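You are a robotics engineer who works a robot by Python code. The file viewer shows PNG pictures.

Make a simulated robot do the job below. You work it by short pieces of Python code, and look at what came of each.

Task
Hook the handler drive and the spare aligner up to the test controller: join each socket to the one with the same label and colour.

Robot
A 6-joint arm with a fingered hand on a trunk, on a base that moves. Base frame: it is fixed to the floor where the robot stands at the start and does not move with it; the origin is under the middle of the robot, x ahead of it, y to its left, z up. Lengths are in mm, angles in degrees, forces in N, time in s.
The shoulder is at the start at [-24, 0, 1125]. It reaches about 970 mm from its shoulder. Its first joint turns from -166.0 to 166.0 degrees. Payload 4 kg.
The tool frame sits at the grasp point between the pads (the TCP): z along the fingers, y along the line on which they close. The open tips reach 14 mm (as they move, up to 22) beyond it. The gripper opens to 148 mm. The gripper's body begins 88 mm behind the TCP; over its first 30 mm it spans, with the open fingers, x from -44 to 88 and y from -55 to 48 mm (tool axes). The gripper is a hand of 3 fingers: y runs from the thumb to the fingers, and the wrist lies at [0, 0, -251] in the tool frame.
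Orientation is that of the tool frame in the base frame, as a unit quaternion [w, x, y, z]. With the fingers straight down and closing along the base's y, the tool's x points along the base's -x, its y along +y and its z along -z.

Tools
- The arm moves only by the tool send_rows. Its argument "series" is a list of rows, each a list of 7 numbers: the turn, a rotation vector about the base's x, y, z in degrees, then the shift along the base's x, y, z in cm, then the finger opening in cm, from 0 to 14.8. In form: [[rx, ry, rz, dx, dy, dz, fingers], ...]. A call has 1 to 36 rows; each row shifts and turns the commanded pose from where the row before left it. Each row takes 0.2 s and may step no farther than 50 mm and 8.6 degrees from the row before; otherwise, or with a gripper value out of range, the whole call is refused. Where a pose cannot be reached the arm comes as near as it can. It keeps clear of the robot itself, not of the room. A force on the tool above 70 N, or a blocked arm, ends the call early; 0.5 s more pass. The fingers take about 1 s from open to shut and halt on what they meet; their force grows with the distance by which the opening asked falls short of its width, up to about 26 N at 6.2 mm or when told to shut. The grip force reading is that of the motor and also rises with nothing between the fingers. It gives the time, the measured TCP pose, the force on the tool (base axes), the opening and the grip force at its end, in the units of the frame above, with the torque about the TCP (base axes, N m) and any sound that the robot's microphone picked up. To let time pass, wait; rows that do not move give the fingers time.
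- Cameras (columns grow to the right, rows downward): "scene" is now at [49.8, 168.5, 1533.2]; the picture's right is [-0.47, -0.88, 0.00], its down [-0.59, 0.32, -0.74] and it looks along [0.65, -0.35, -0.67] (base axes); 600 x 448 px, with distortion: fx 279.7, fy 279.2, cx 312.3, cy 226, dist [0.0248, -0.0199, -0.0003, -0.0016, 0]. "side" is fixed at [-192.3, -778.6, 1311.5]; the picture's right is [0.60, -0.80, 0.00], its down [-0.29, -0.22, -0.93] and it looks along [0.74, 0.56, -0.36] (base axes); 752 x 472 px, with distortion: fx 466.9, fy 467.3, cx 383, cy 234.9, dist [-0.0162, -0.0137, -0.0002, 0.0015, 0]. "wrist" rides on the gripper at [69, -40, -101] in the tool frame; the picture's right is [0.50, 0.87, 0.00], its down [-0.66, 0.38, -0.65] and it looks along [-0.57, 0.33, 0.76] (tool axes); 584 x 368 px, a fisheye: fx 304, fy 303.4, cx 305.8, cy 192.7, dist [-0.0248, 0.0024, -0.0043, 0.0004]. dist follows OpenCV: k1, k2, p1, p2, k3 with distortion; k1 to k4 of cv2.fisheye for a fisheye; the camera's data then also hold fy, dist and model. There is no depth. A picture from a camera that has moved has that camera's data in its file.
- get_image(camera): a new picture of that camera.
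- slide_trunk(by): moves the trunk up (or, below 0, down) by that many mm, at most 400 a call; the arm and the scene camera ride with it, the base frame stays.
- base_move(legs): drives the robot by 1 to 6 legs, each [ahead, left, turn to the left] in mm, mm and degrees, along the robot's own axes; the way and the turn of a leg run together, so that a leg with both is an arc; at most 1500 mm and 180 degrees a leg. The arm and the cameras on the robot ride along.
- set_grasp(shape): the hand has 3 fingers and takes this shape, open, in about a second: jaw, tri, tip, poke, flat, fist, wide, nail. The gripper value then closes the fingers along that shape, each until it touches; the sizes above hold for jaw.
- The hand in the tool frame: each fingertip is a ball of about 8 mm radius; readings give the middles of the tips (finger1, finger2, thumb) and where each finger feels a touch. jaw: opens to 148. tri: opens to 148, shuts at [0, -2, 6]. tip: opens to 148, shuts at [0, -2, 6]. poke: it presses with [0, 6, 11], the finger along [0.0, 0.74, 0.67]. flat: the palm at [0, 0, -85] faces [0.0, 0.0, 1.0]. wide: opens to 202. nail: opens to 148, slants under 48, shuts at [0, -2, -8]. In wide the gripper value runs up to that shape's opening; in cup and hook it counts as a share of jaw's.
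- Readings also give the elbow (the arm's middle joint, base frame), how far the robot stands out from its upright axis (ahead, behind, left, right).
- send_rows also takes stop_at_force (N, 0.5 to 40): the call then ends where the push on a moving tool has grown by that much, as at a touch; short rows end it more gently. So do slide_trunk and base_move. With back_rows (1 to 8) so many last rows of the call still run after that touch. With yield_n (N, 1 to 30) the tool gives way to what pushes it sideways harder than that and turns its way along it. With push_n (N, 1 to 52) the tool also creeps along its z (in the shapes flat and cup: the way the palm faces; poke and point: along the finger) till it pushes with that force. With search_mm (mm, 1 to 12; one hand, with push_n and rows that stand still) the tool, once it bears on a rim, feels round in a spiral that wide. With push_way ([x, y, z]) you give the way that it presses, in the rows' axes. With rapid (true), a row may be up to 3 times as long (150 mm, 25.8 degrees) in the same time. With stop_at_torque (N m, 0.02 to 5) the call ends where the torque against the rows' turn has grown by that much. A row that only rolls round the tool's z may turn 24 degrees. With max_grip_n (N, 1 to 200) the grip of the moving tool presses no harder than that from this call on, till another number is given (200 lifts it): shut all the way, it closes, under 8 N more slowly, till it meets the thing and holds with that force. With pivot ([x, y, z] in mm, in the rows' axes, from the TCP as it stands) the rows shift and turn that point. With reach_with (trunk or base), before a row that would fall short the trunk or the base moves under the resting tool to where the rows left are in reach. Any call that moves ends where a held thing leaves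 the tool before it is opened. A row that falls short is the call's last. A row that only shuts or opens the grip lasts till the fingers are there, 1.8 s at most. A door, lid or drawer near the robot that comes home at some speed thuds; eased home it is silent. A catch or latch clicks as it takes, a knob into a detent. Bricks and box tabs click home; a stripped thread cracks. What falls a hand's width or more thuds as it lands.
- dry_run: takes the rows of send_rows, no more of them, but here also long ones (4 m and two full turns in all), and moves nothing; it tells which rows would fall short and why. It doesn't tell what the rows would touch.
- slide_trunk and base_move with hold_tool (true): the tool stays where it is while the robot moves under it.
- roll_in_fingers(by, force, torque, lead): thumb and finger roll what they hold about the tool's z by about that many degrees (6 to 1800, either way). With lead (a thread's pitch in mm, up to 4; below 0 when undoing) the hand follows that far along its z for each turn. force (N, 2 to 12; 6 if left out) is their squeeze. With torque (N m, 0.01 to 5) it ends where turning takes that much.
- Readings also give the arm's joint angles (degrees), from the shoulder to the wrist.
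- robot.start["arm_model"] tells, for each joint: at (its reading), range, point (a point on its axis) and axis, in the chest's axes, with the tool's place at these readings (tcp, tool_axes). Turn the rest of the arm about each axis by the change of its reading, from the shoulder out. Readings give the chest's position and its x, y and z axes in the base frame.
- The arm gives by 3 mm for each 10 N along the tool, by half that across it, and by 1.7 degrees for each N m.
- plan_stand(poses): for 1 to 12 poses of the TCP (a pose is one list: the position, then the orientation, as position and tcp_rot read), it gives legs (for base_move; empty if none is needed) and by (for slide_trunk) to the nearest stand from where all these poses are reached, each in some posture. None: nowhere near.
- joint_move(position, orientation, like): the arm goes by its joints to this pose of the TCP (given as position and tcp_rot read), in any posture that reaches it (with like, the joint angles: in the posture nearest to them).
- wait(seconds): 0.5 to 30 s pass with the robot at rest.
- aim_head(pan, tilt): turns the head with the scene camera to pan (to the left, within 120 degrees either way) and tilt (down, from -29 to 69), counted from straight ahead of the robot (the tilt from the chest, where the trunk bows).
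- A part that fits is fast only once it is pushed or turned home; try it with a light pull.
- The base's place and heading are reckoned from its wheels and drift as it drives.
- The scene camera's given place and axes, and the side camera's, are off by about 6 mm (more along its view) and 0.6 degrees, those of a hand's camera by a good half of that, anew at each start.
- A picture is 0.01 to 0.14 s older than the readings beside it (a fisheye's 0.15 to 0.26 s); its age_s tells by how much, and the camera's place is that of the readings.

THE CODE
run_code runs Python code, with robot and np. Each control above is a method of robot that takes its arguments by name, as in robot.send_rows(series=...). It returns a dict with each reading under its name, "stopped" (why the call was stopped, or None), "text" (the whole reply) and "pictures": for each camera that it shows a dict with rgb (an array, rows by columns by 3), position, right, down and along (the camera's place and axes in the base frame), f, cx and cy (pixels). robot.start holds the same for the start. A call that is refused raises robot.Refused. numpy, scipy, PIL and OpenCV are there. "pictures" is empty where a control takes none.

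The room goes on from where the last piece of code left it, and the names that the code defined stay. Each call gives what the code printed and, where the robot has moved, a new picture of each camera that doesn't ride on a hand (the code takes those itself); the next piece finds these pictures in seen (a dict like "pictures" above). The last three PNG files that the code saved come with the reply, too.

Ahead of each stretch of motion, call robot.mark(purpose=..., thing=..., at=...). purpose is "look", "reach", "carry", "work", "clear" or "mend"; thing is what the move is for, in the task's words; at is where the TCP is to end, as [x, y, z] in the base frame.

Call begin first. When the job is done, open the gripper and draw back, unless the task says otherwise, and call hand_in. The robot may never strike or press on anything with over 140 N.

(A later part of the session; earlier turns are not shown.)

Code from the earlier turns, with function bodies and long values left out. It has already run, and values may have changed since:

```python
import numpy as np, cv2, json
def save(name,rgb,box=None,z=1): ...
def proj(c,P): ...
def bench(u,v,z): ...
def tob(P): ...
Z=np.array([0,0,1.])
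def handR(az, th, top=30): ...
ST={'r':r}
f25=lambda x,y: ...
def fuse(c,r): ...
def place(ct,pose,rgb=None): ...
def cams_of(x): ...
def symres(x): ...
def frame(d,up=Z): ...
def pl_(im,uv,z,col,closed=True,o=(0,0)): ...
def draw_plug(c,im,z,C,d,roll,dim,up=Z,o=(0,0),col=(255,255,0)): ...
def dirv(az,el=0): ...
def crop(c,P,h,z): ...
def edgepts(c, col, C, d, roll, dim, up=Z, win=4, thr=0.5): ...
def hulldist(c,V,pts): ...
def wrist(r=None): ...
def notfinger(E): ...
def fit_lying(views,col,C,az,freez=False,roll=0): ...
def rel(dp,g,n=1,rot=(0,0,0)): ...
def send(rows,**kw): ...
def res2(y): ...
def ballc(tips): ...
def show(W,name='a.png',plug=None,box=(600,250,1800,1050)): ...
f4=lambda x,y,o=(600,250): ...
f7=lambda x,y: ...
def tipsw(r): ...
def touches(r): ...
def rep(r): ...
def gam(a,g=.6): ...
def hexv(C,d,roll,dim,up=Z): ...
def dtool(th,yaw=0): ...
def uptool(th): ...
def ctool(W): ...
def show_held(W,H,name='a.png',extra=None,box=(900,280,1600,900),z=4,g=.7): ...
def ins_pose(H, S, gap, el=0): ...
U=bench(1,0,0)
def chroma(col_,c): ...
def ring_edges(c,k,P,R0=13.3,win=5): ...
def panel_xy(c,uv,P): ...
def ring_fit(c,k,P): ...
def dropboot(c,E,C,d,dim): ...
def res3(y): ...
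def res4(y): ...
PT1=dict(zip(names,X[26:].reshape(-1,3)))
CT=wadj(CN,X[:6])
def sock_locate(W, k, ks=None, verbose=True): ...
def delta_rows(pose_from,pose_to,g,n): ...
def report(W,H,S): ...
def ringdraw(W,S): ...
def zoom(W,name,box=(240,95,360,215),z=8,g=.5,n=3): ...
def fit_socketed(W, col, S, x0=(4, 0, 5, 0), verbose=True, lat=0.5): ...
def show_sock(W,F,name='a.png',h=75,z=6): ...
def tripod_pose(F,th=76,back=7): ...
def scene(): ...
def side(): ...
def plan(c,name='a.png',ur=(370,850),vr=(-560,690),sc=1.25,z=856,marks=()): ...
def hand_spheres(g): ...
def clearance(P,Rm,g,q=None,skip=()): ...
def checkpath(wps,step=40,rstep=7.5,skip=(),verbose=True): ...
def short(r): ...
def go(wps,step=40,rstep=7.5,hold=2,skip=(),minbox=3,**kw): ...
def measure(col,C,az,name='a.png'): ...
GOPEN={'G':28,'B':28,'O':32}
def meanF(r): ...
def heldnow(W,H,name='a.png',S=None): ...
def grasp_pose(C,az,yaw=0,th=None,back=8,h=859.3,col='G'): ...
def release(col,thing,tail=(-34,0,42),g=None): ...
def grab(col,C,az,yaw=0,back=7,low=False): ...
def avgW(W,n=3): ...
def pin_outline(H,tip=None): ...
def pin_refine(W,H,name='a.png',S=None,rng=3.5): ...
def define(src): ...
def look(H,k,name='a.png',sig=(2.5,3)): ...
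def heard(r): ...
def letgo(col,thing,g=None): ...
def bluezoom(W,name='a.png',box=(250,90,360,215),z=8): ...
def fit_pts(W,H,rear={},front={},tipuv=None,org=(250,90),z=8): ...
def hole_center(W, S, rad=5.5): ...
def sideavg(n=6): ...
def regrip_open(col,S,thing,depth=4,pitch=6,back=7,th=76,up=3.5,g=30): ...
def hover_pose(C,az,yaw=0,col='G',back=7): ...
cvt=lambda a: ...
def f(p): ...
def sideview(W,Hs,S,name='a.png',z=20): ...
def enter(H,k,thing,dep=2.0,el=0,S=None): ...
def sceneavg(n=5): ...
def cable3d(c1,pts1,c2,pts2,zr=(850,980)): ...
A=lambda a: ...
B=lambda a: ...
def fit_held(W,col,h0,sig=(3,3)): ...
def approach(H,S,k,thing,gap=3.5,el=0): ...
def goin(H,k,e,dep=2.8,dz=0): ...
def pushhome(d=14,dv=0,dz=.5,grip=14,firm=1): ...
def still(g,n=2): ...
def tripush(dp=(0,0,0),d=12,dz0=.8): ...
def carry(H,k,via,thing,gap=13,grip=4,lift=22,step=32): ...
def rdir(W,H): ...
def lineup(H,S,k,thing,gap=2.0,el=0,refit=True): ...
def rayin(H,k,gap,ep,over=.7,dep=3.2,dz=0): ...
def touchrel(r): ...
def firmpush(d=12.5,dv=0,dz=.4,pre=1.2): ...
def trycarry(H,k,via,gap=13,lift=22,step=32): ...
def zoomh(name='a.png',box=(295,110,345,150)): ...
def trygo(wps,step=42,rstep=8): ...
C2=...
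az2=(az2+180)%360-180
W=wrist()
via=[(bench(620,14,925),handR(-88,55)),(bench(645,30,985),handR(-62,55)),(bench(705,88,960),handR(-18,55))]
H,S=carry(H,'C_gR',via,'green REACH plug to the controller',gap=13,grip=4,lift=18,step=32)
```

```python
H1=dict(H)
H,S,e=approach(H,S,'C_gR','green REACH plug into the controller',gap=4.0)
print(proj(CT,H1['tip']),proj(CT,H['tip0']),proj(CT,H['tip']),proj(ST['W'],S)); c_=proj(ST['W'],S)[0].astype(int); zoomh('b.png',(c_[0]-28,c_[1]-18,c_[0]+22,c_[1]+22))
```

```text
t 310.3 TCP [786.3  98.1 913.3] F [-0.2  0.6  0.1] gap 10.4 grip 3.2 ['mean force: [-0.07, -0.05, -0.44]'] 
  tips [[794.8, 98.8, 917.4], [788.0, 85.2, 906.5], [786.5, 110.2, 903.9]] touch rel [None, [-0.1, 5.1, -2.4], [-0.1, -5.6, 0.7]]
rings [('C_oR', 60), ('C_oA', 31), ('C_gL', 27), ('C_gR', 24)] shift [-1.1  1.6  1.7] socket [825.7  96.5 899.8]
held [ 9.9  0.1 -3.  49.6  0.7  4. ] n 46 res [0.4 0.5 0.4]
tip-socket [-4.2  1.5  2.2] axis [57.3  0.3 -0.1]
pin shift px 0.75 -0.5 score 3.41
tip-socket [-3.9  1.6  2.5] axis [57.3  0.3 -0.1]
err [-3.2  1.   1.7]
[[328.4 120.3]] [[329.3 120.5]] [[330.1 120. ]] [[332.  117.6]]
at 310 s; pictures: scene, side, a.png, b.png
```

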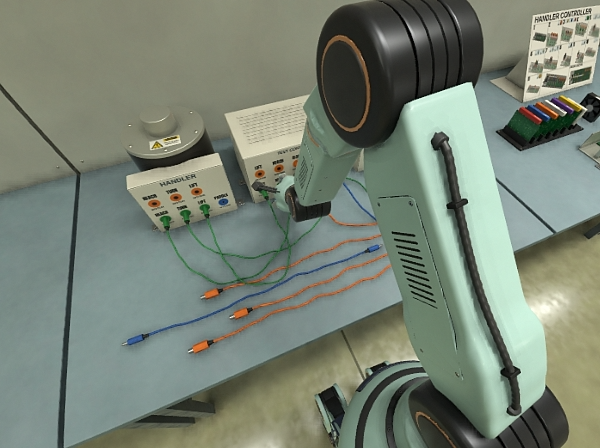

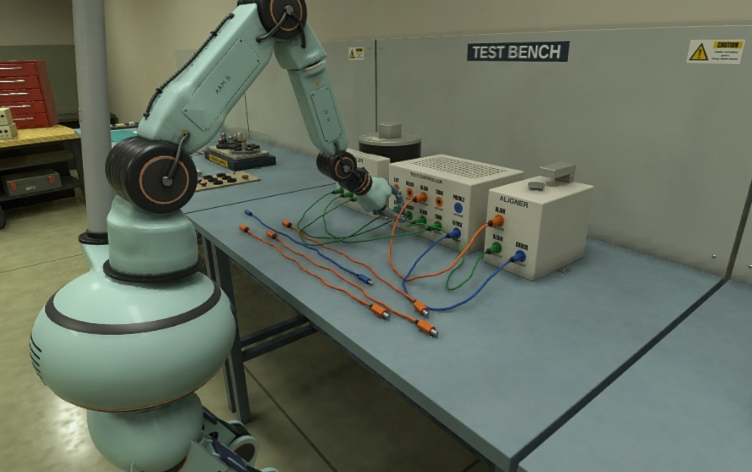

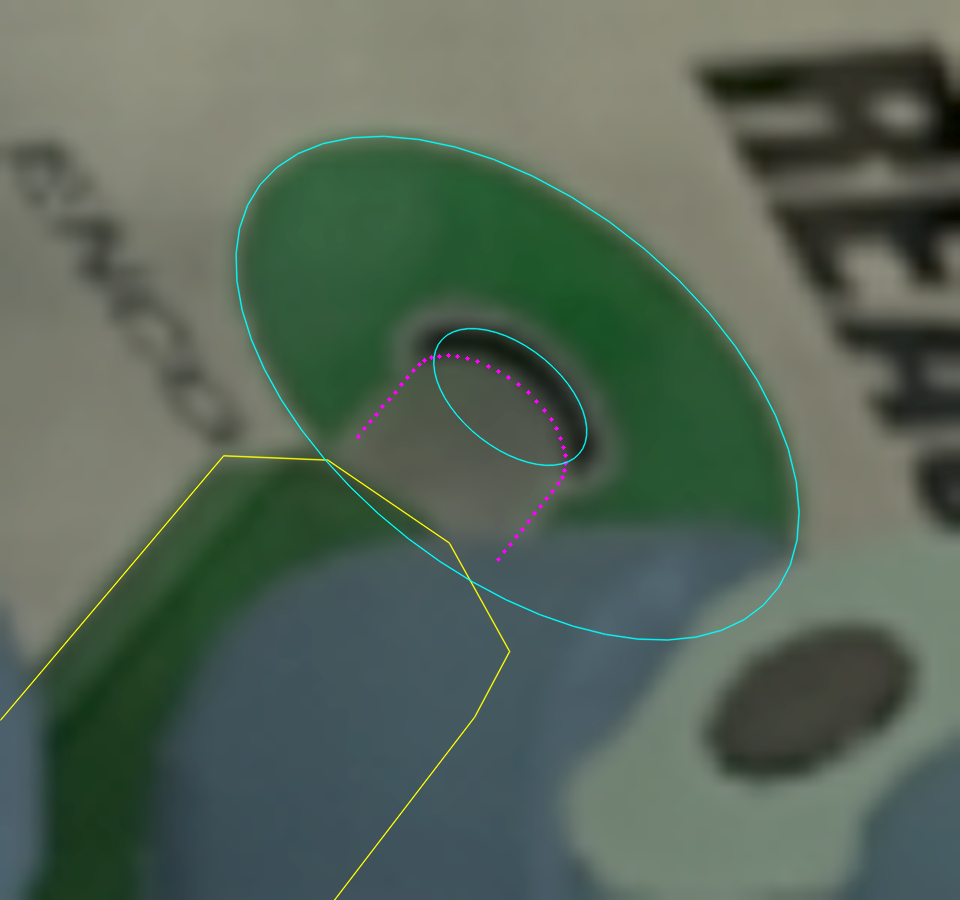

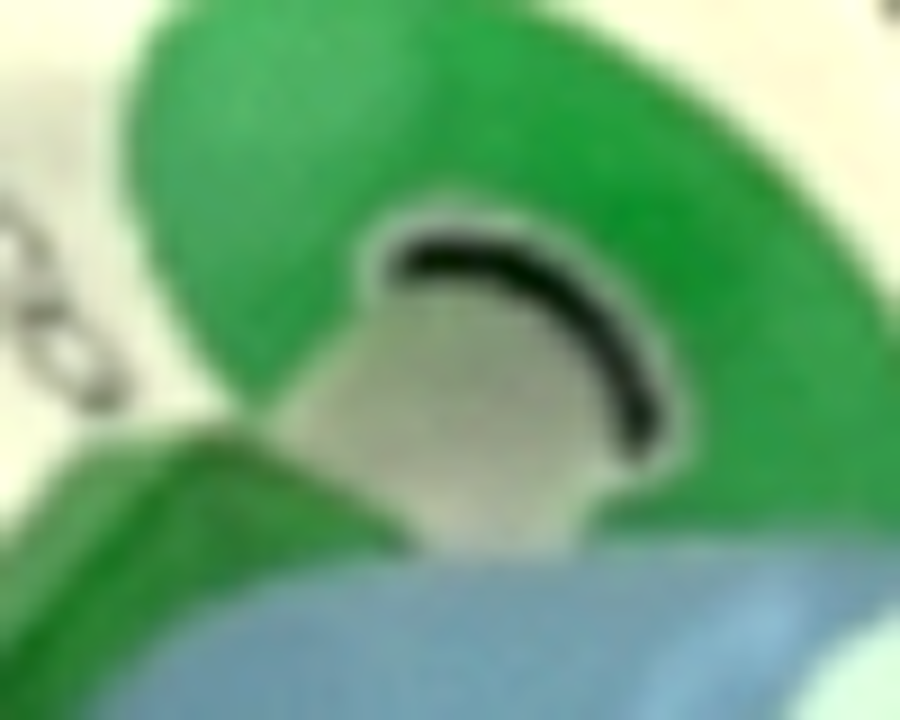

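```python
H,S=slidein(H,'C_gR',(-3.0,1.1,1.75))
```

```text
t 312.0 TCP [790.8  96.  910.5] F [-1.3  0.8 -0.6] gap 10.4 grip 2.7 ['mean force: [-0.36, 0.29, 0.03]'] 
  tips [[799.3, 96.7, 914.6], [792.5, 83.1, 903.7], [790.9, 108.2, 901.1]] touch rel [None, [0.1, 5.0, -2.6], [-0.1, -6.0, 0.1]]
F [-0.4  0.2  0. ] ray [ 1.  -0.8 -1.2]
rings [('C_oR', 60), ('C_oA', 31), ('C_gL', 26), ('C_gR', 21)] shift [-0.7  1.1  1.2] socket [826.1  95.9 899.2]
held [  9.    0.2  -3.1  46.6   1.4 -14. ] n 38 res [0.5 0.4 0.4]
tip-socket [-0.5  0.4  1.2] axis [57.2  1.   2.9]
pin shift px -1.0 2.5 score 0.51
tip-socket [-1.6 -0.3  0.8] axis [57.2  1.   2.9]
at 312 s; pictures: scene, side, b.png, a.png
```

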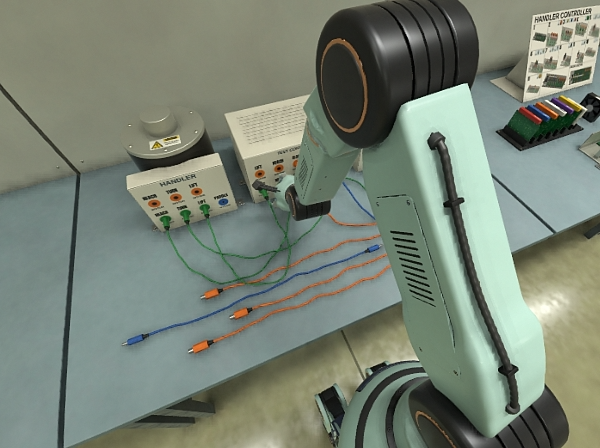

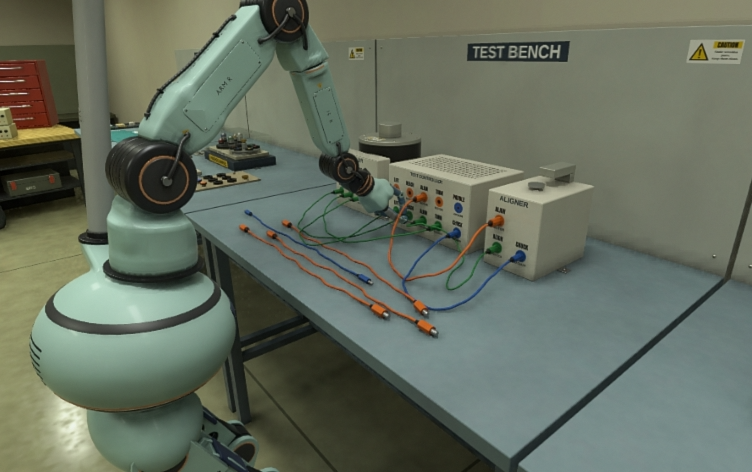

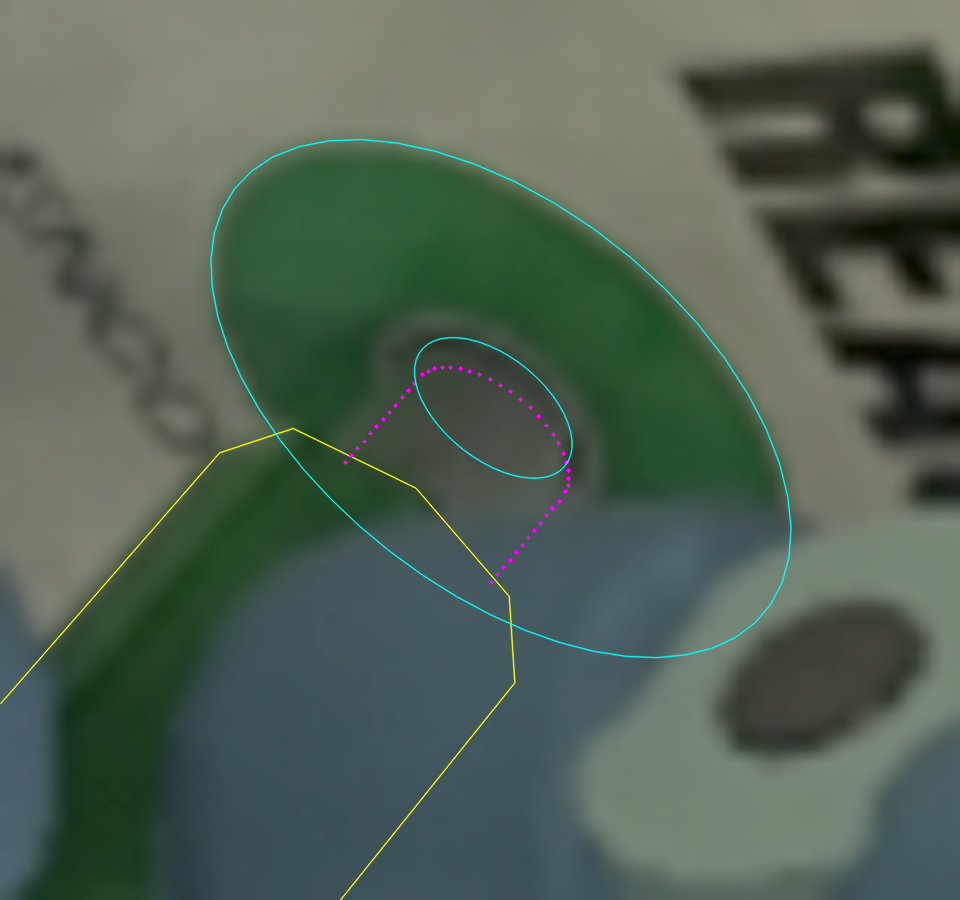

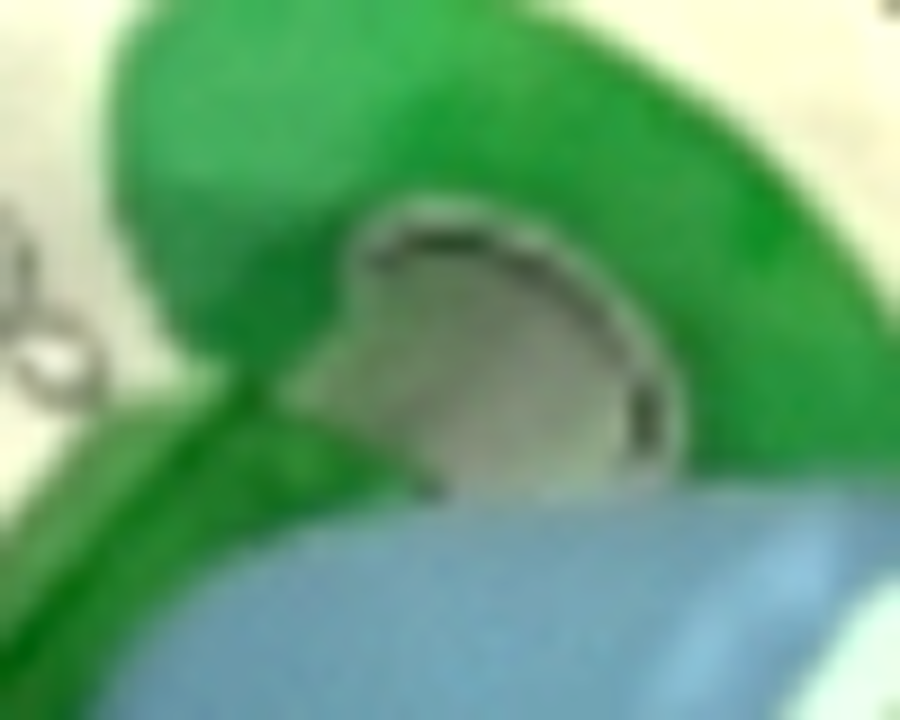

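```python
define('''
def leanrows(deg,g,dp=(0,0,0),n=2):
    r=ST['r']; p0,R0=toolof(r); T=np.array(r['fingertips']); piv=p0+R0@((T[1]+T[2])/2); ax=np.cross(R0[:,2],Z); ax/=np.linalg.norm(ax)
    Rr=Rot.from_rotvec(ax*np.radians(deg)).as_matrix(); return delta_rows((p0,R0),(piv+Rr@(p0-piv)+bench(*dp),Rr@R0),g,n)
''')
r=send(rel(U*2.2,7,2)+leanrows(4,7,(1.0,0,0),2)+still(7,2),max_grip_n=4); rep(r); print('F',tob(meanF(r)))
H,S=look(H,'C_gR','b.png'); c_=proj(ST['W'],S)[0].astype(int); zoomh('a.png',(c_[0]-28,c_[1]-18,c_[0]+22,c_[1]+22)); overlay(ST['W'],'G',S,[(2.5,0,0)],'c.png')
```

```text
t 313.3 TCP [792.5  95.8 910.1] F [-3.   0.3 -1.4] gap 11.0 grip 3.9 ['mean force: [-2.59, 0.49, 0.48]'] 
  tips [[799.3, 95.2, 914.3], [794.7, 82.9, 903.4], [793.2, 108.0, 900.8]] touch rel [None, [-0.1, 6.4, -2.1], [-0.4, -6.1, 0.1]]
F [-2.6 -0.1  0.5]
rings [('C_oR', 60), ('C_oA', 30), ('C_gL', 32), ('C_gR', 25)] shift [-0.9  0.4  1.4] socket [825.9  95.3 899.4]
held [ 8.7 -0.1 -3.7 49.5  3.   8.3] n 37 res [0.4 0.4 0.4]
tip-socket [1.6 1.5 1.3] axis [57.1  2.6  4.1]
pin shift px -0.5 2.25 score 1.3
tip-socket [0.8 0.8 1. ] axis [57.1  2.6  4.1]
at 313 s; pictures: scene, side, b.png, a.png, c.png
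```

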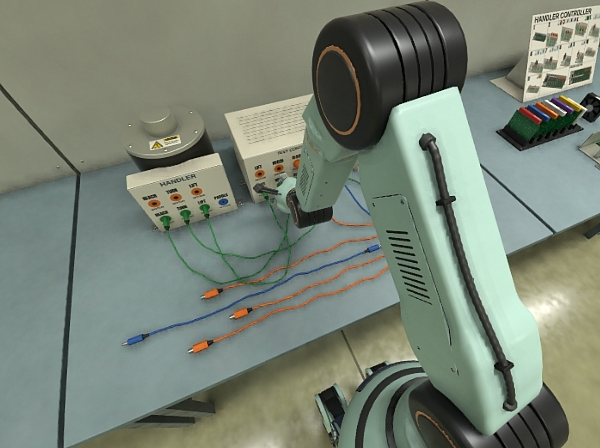

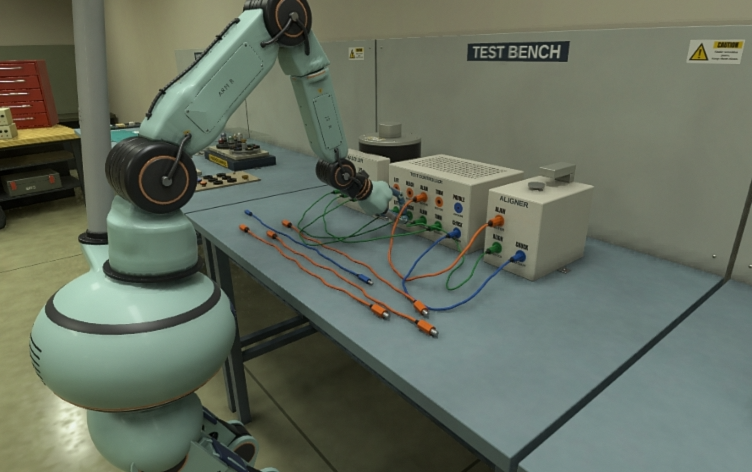

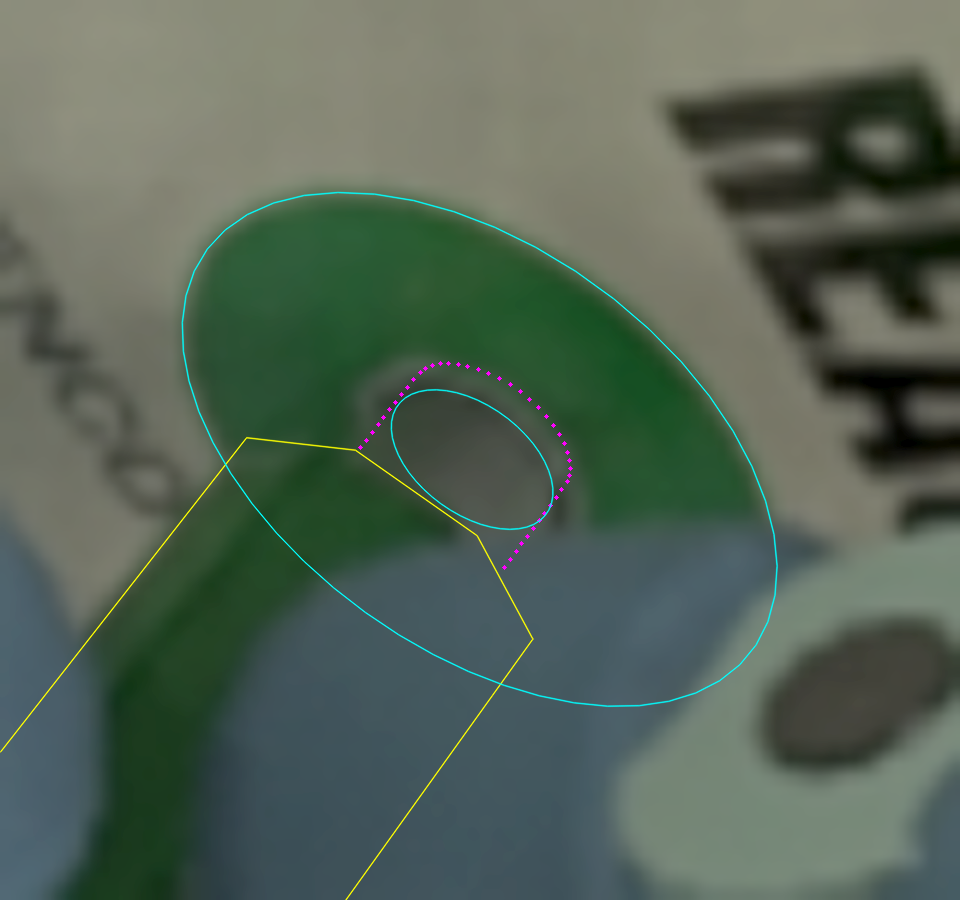

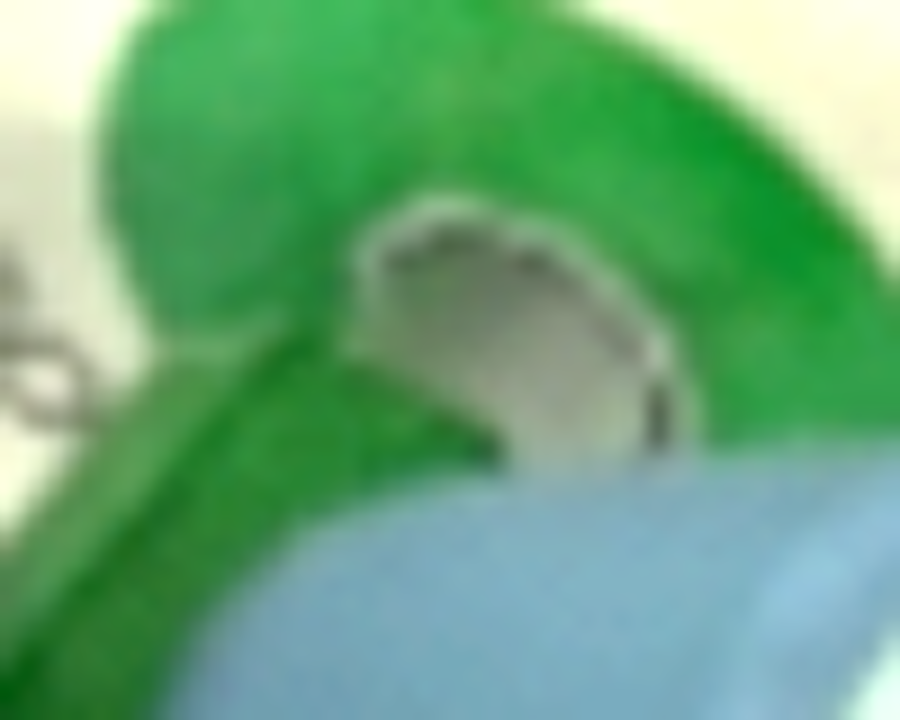

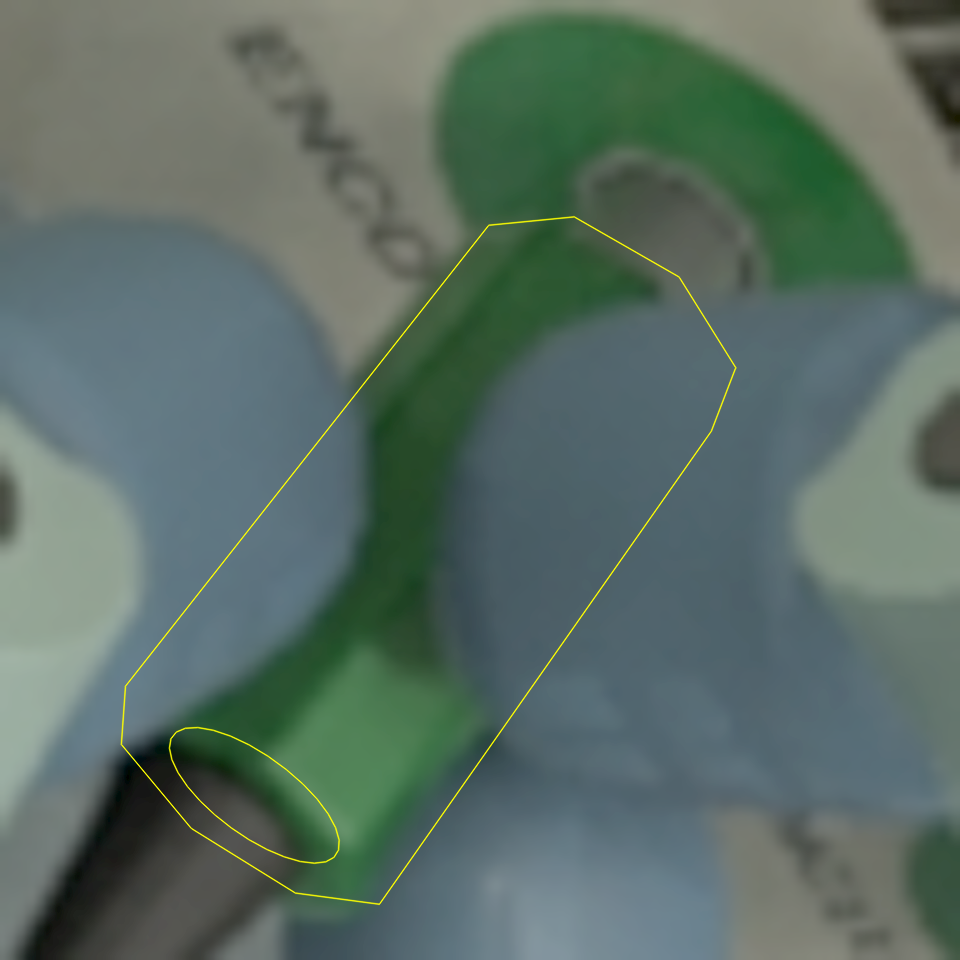

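```python
overlay(ST['W'],'G',S,[(1.8,0,4)],'a.png',roll=0); overlay(ST['W'],'G',S,[(1.5,0,2.5)],'b.png',roll=0)
p_,R_=ST['W']['pose']; print(tob(ST['W']['tips']@R_.T+p_), tob(S))
```

```text
[[799.6  94.8 914.2]
 [795.   82.5 903.3]
 [793.6 107.6 900.7]] [825.9  95.3 899.4]
at 313 s; pictures: a.png, b.png
```

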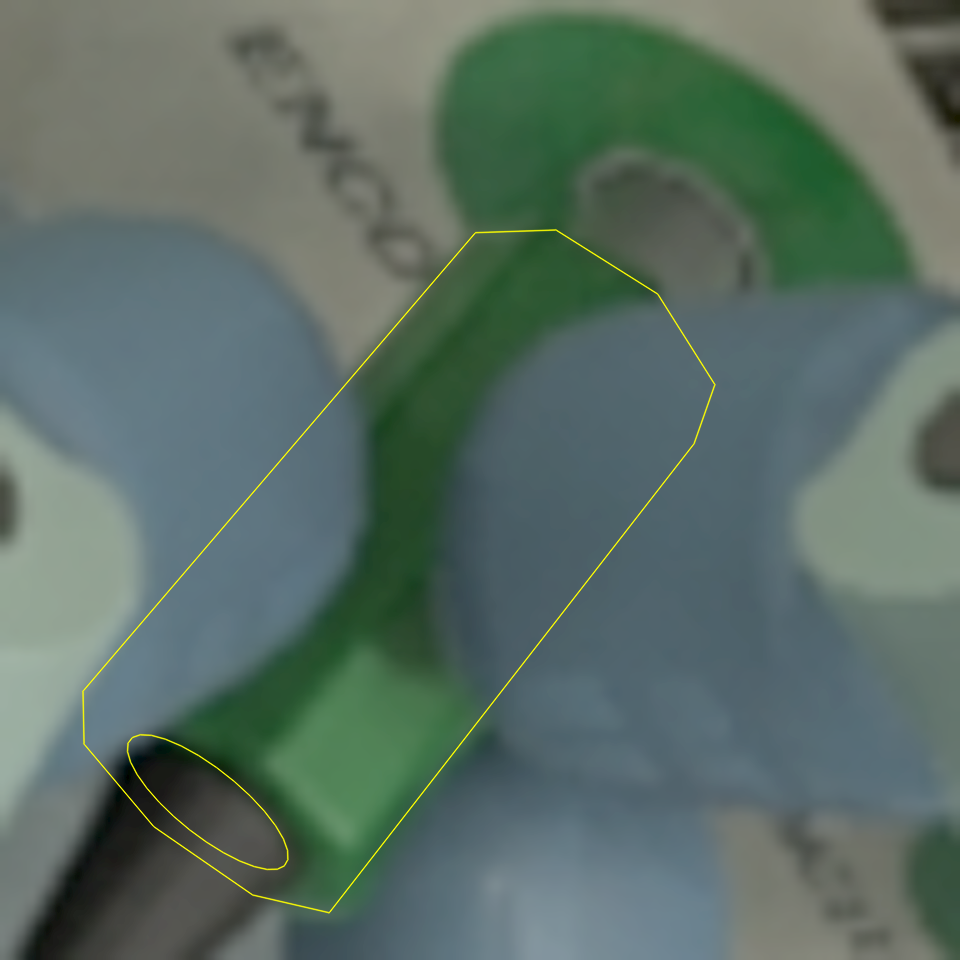

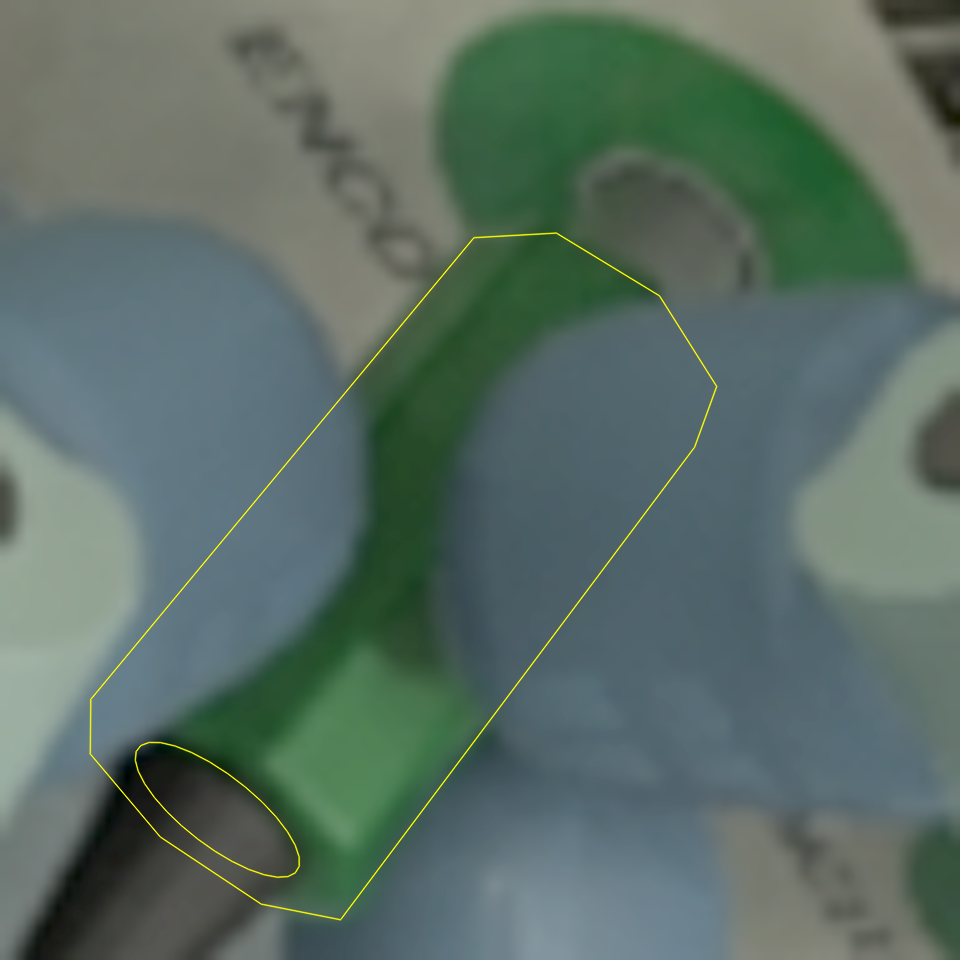

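```python
r=firmpush(11.5,0.2,0.2,pre=3.0)
```

```text
t 314.0 TCP [796.1  96.1 909.2] F [-5.4  0.3  1.1] gap 12.0 grip 9.6 ['mean force: [-4.66, 1.08, 0.68]'] 
  tips [[800.6, 95.2, 912.6], [798.3, 83.2, 902.5], [796.8, 106.6, 901.8]] touch rel [[5.7, -2.6, -8.0], [-0.5, 4.8, -1.3], [-0.4, -4.2, -1.4]]
F [-4.8 -0.1  0.7]
t 316.0 TCP [806.5  97.6 912.3] F [-7.  -0.6  3.7] gap 10.9 grip 11.8 ['mean force: [-7.08, 1.18, 4.57]'] 
  tips [[807.4, 97.3, 913.9], [808.8, 86.5, 908.7], [806.1, 106.4, 905.7]] touch rel [None, [2.5, 5.0, -4.7], [1.8, -4.4, -0.2]]
F [-7.2 -0.6  4.6]
at 316 s; pictures: scene, side, b.png
```

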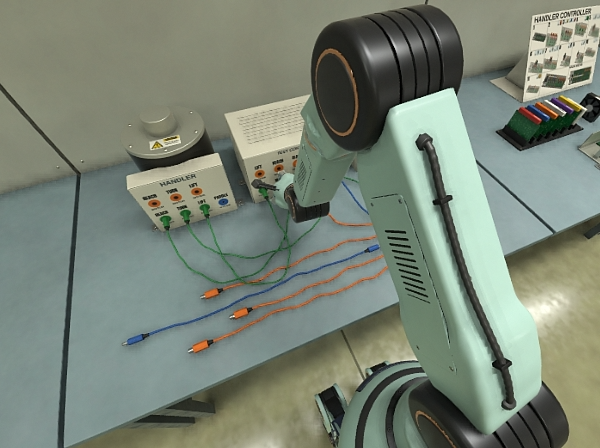

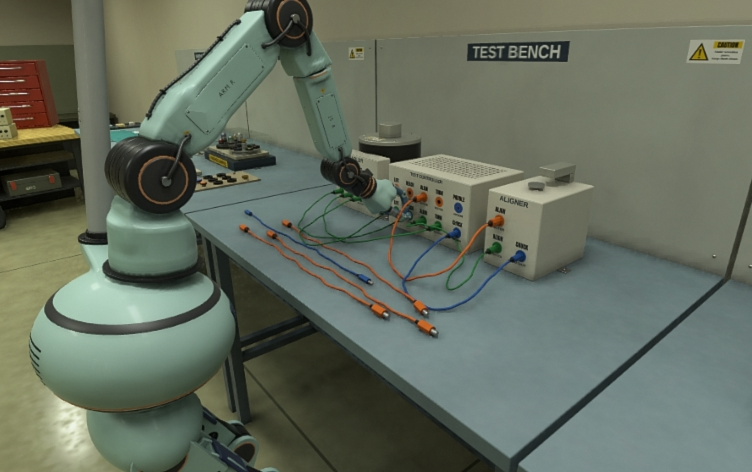

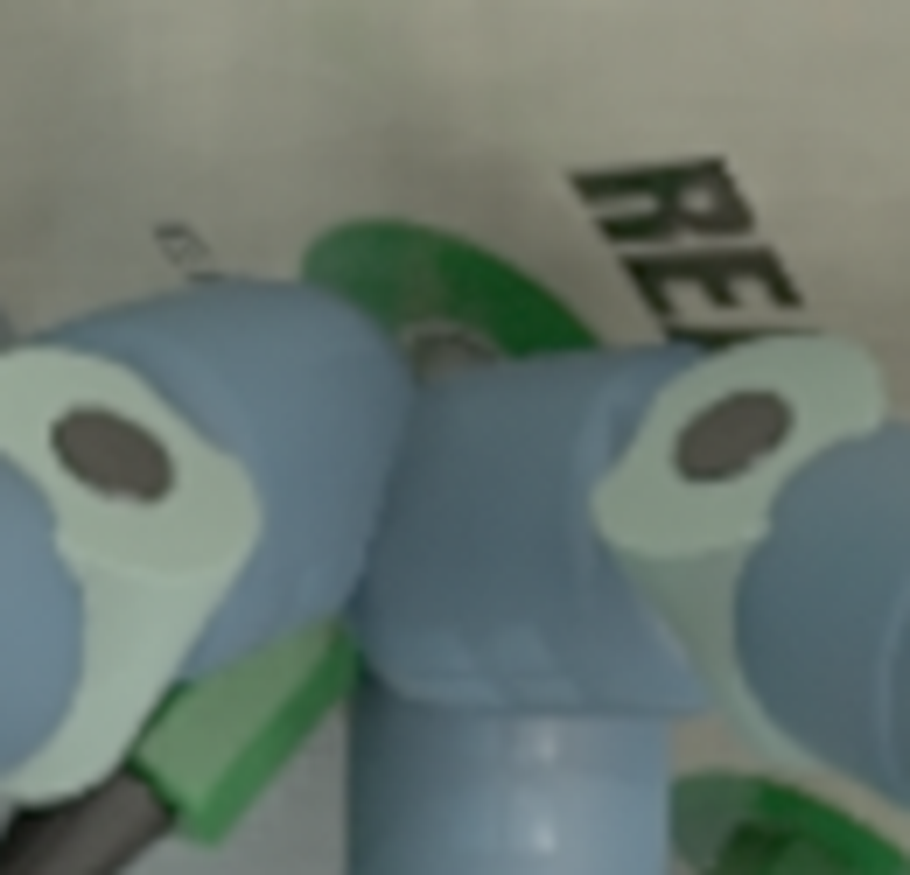

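```python
W=avgW(wrist()); S=sock_locate(W,'C_gR'); ST['W']=W
overlay(W,'G',S,[(3,0,8),(3,0,12)],'a.png',z=7,h=65); save('c.png',W['rgb'],None,2)
s=sideavg(); uv=proj(s,S)[0].astype(int); save('b.png',gam(cv2.resize(s['rgb'][uv[1]-25:uv[1]+25,uv[0]-40:uv[0]+20],None,fx=16,fy=16,interpolation=cv2.INTER_CUBIC),.7))
```

```text
rings [('C_oR', 53), ('C_oA', 22), ('C_gL', 44)] shift [-0.3  1.9  1.8] socket [826.5  96.8 899.9]
at 316 s; pictures: a.png, c.png, b.png
```

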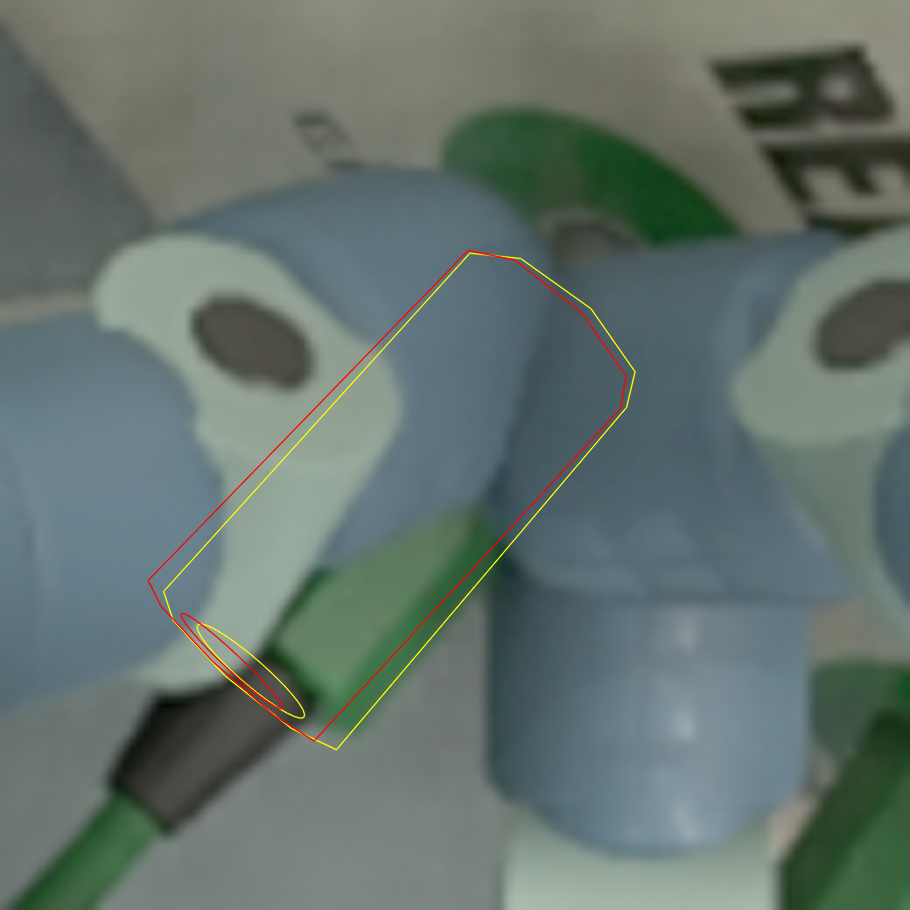

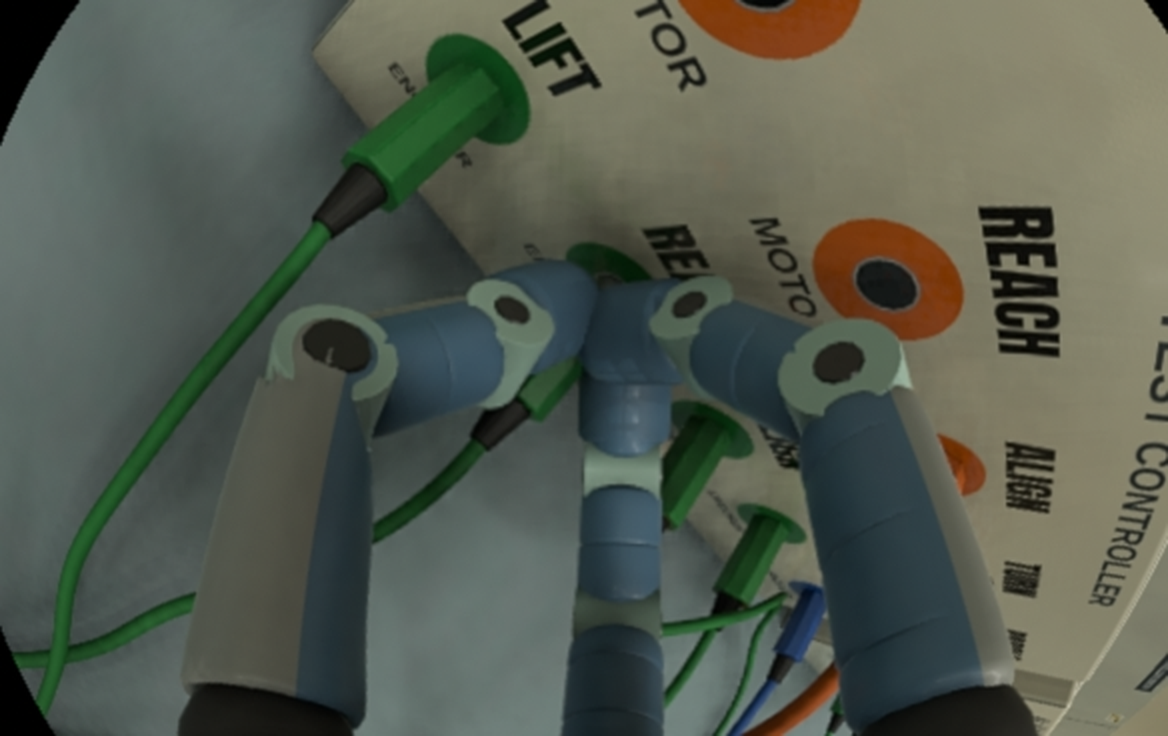

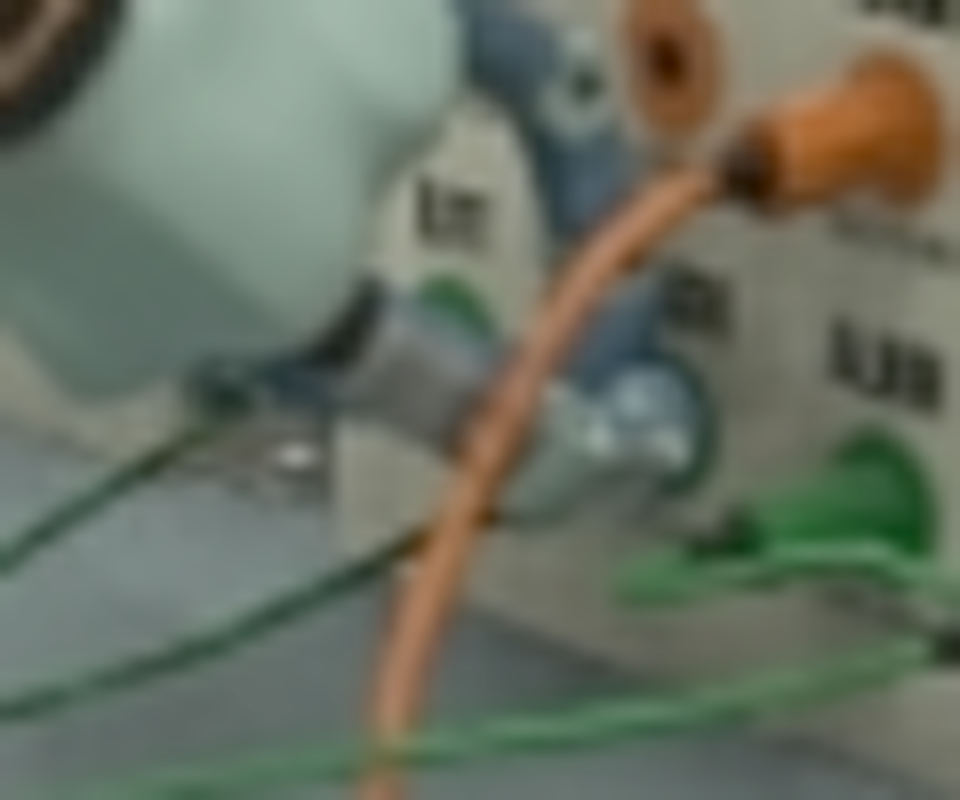

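```python
b_=tob(PT1['C_gR']); S2=bench(826.8,b_[1]+1.7,b_[2]+2.3)
W=regrip_open('G',S2,'green REACH plug at the controller',depth=3,pitch=6,th=76,up=3.5,g=28)
S=sock_locate(W,'C_gR'); Fs=fit_socketed(W,'G',S,x0=(3,0,7,0)); show_sock(W,Fs,'a.png'); save('c.png',W['rgb'],None,2)
Pt,Rt=tripod_pose(Fs); print('want',tob(Pt),'at',tob(W['pose'][0]),'diff',tob(Pt-W['pose'][0]))
```

```text
t 317.9 TCP [791.5  95.  898.3] F [0.3 0.6 0.8] gap 28.5 grip 0.0 ['mean force: [0.16, -0.07, 0.75]'] 
  tips [[802.8, 94.6, 917.6], [794.8, 76.8, 886.4], [795.6, 113.8, 886.0]] touch rel [None, None, None]
rings [('C_oR', 60), ('C_gL', 30), ('C_gR', 29), ('C_gA', 25), ('C_gT', 29)] shift [-1.3  0.7  1.6] socket [825.6  95.5 899.7]
depth,yaw,pitch,roll [ 2.5 -1.8  3.4 -2.7  0.7 -0.2] n 77 res 0.28
want [790.9  97.1 899.2] at [791.6  94.8 897.7] diff [-0.6  2.3  1.5]
at 318 s; pictures: scene, side, a.png, c.png
```

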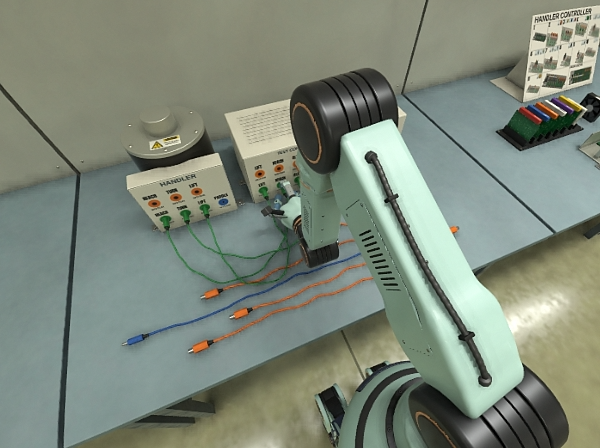

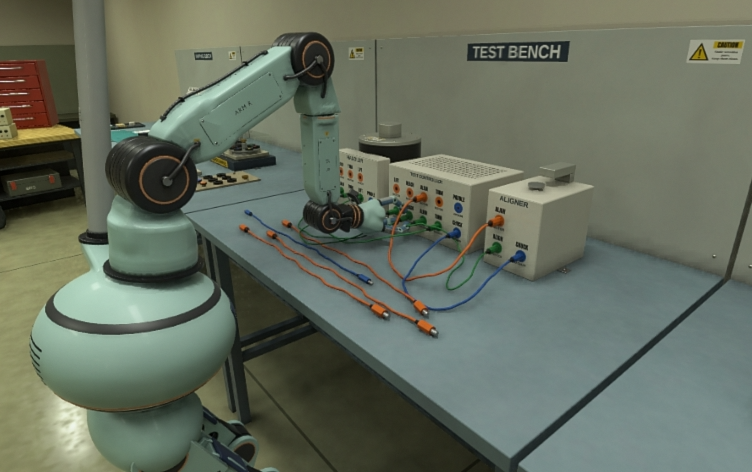

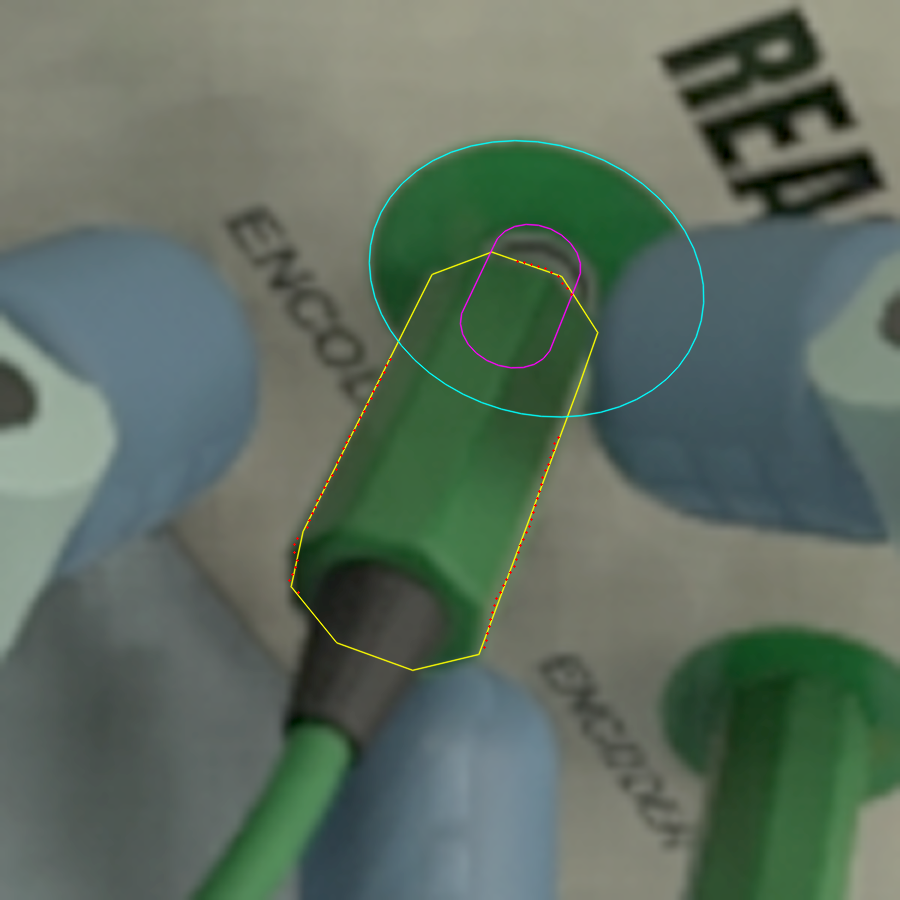

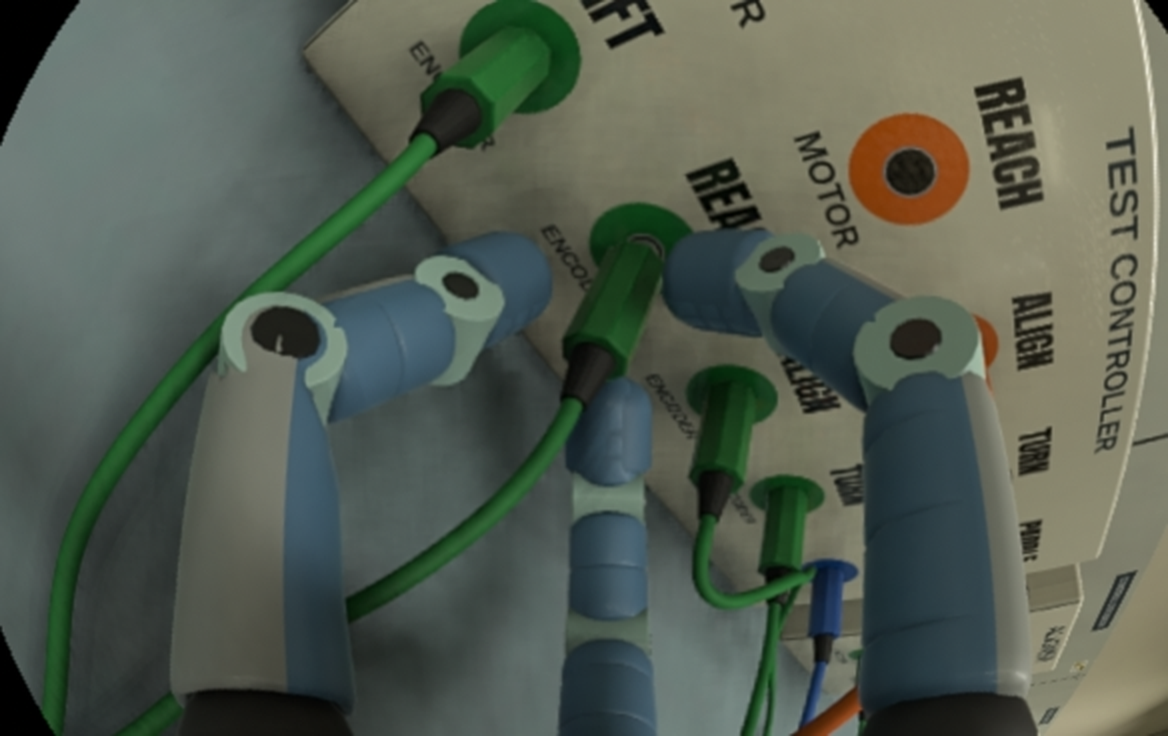

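```python
r=tripush((-.3,1.4,2.2),d=13,dz0=.8)
```

```text
t 319.3 TCP [789.7  97.7 899.9] F [ 0.6  0.4 -0.3] gap 11.3 grip 3.8 ['mean force: [-0.35, 0.2, -0.02]'] 
  tips [[798.2, 98.9, 910.4], [793.1, 85.0, 891.4], [793.1, 110.0, 891.2]] touch rel [[0.5, -1.5, -6.1], [0.3, 5.6, 3.3], [-0.2, -6.6, 2.5]]
F [-0.4  0.1 -0. ]
t 321.3 TCP [798.8  96.8 902.1] F [-13.1  -0.2   1.5] gap 13.5 grip 18.1 ['mean force: [-12.89, 3.15, 1.37]', 'heard: snap'] 
  tips [[805.8, 97.4, 911.9], [801.6, 85.7, 893.9], [801.6, 107.0, 895.2]] touch rel [[0.9, -1.8, -5.5], [-0.8, 4.6, 2.5], [0.1, -4.8, 0.0]]
F [-13.3  -0.    1.4]
at 321 s; pictures: scene, side, b.png
```

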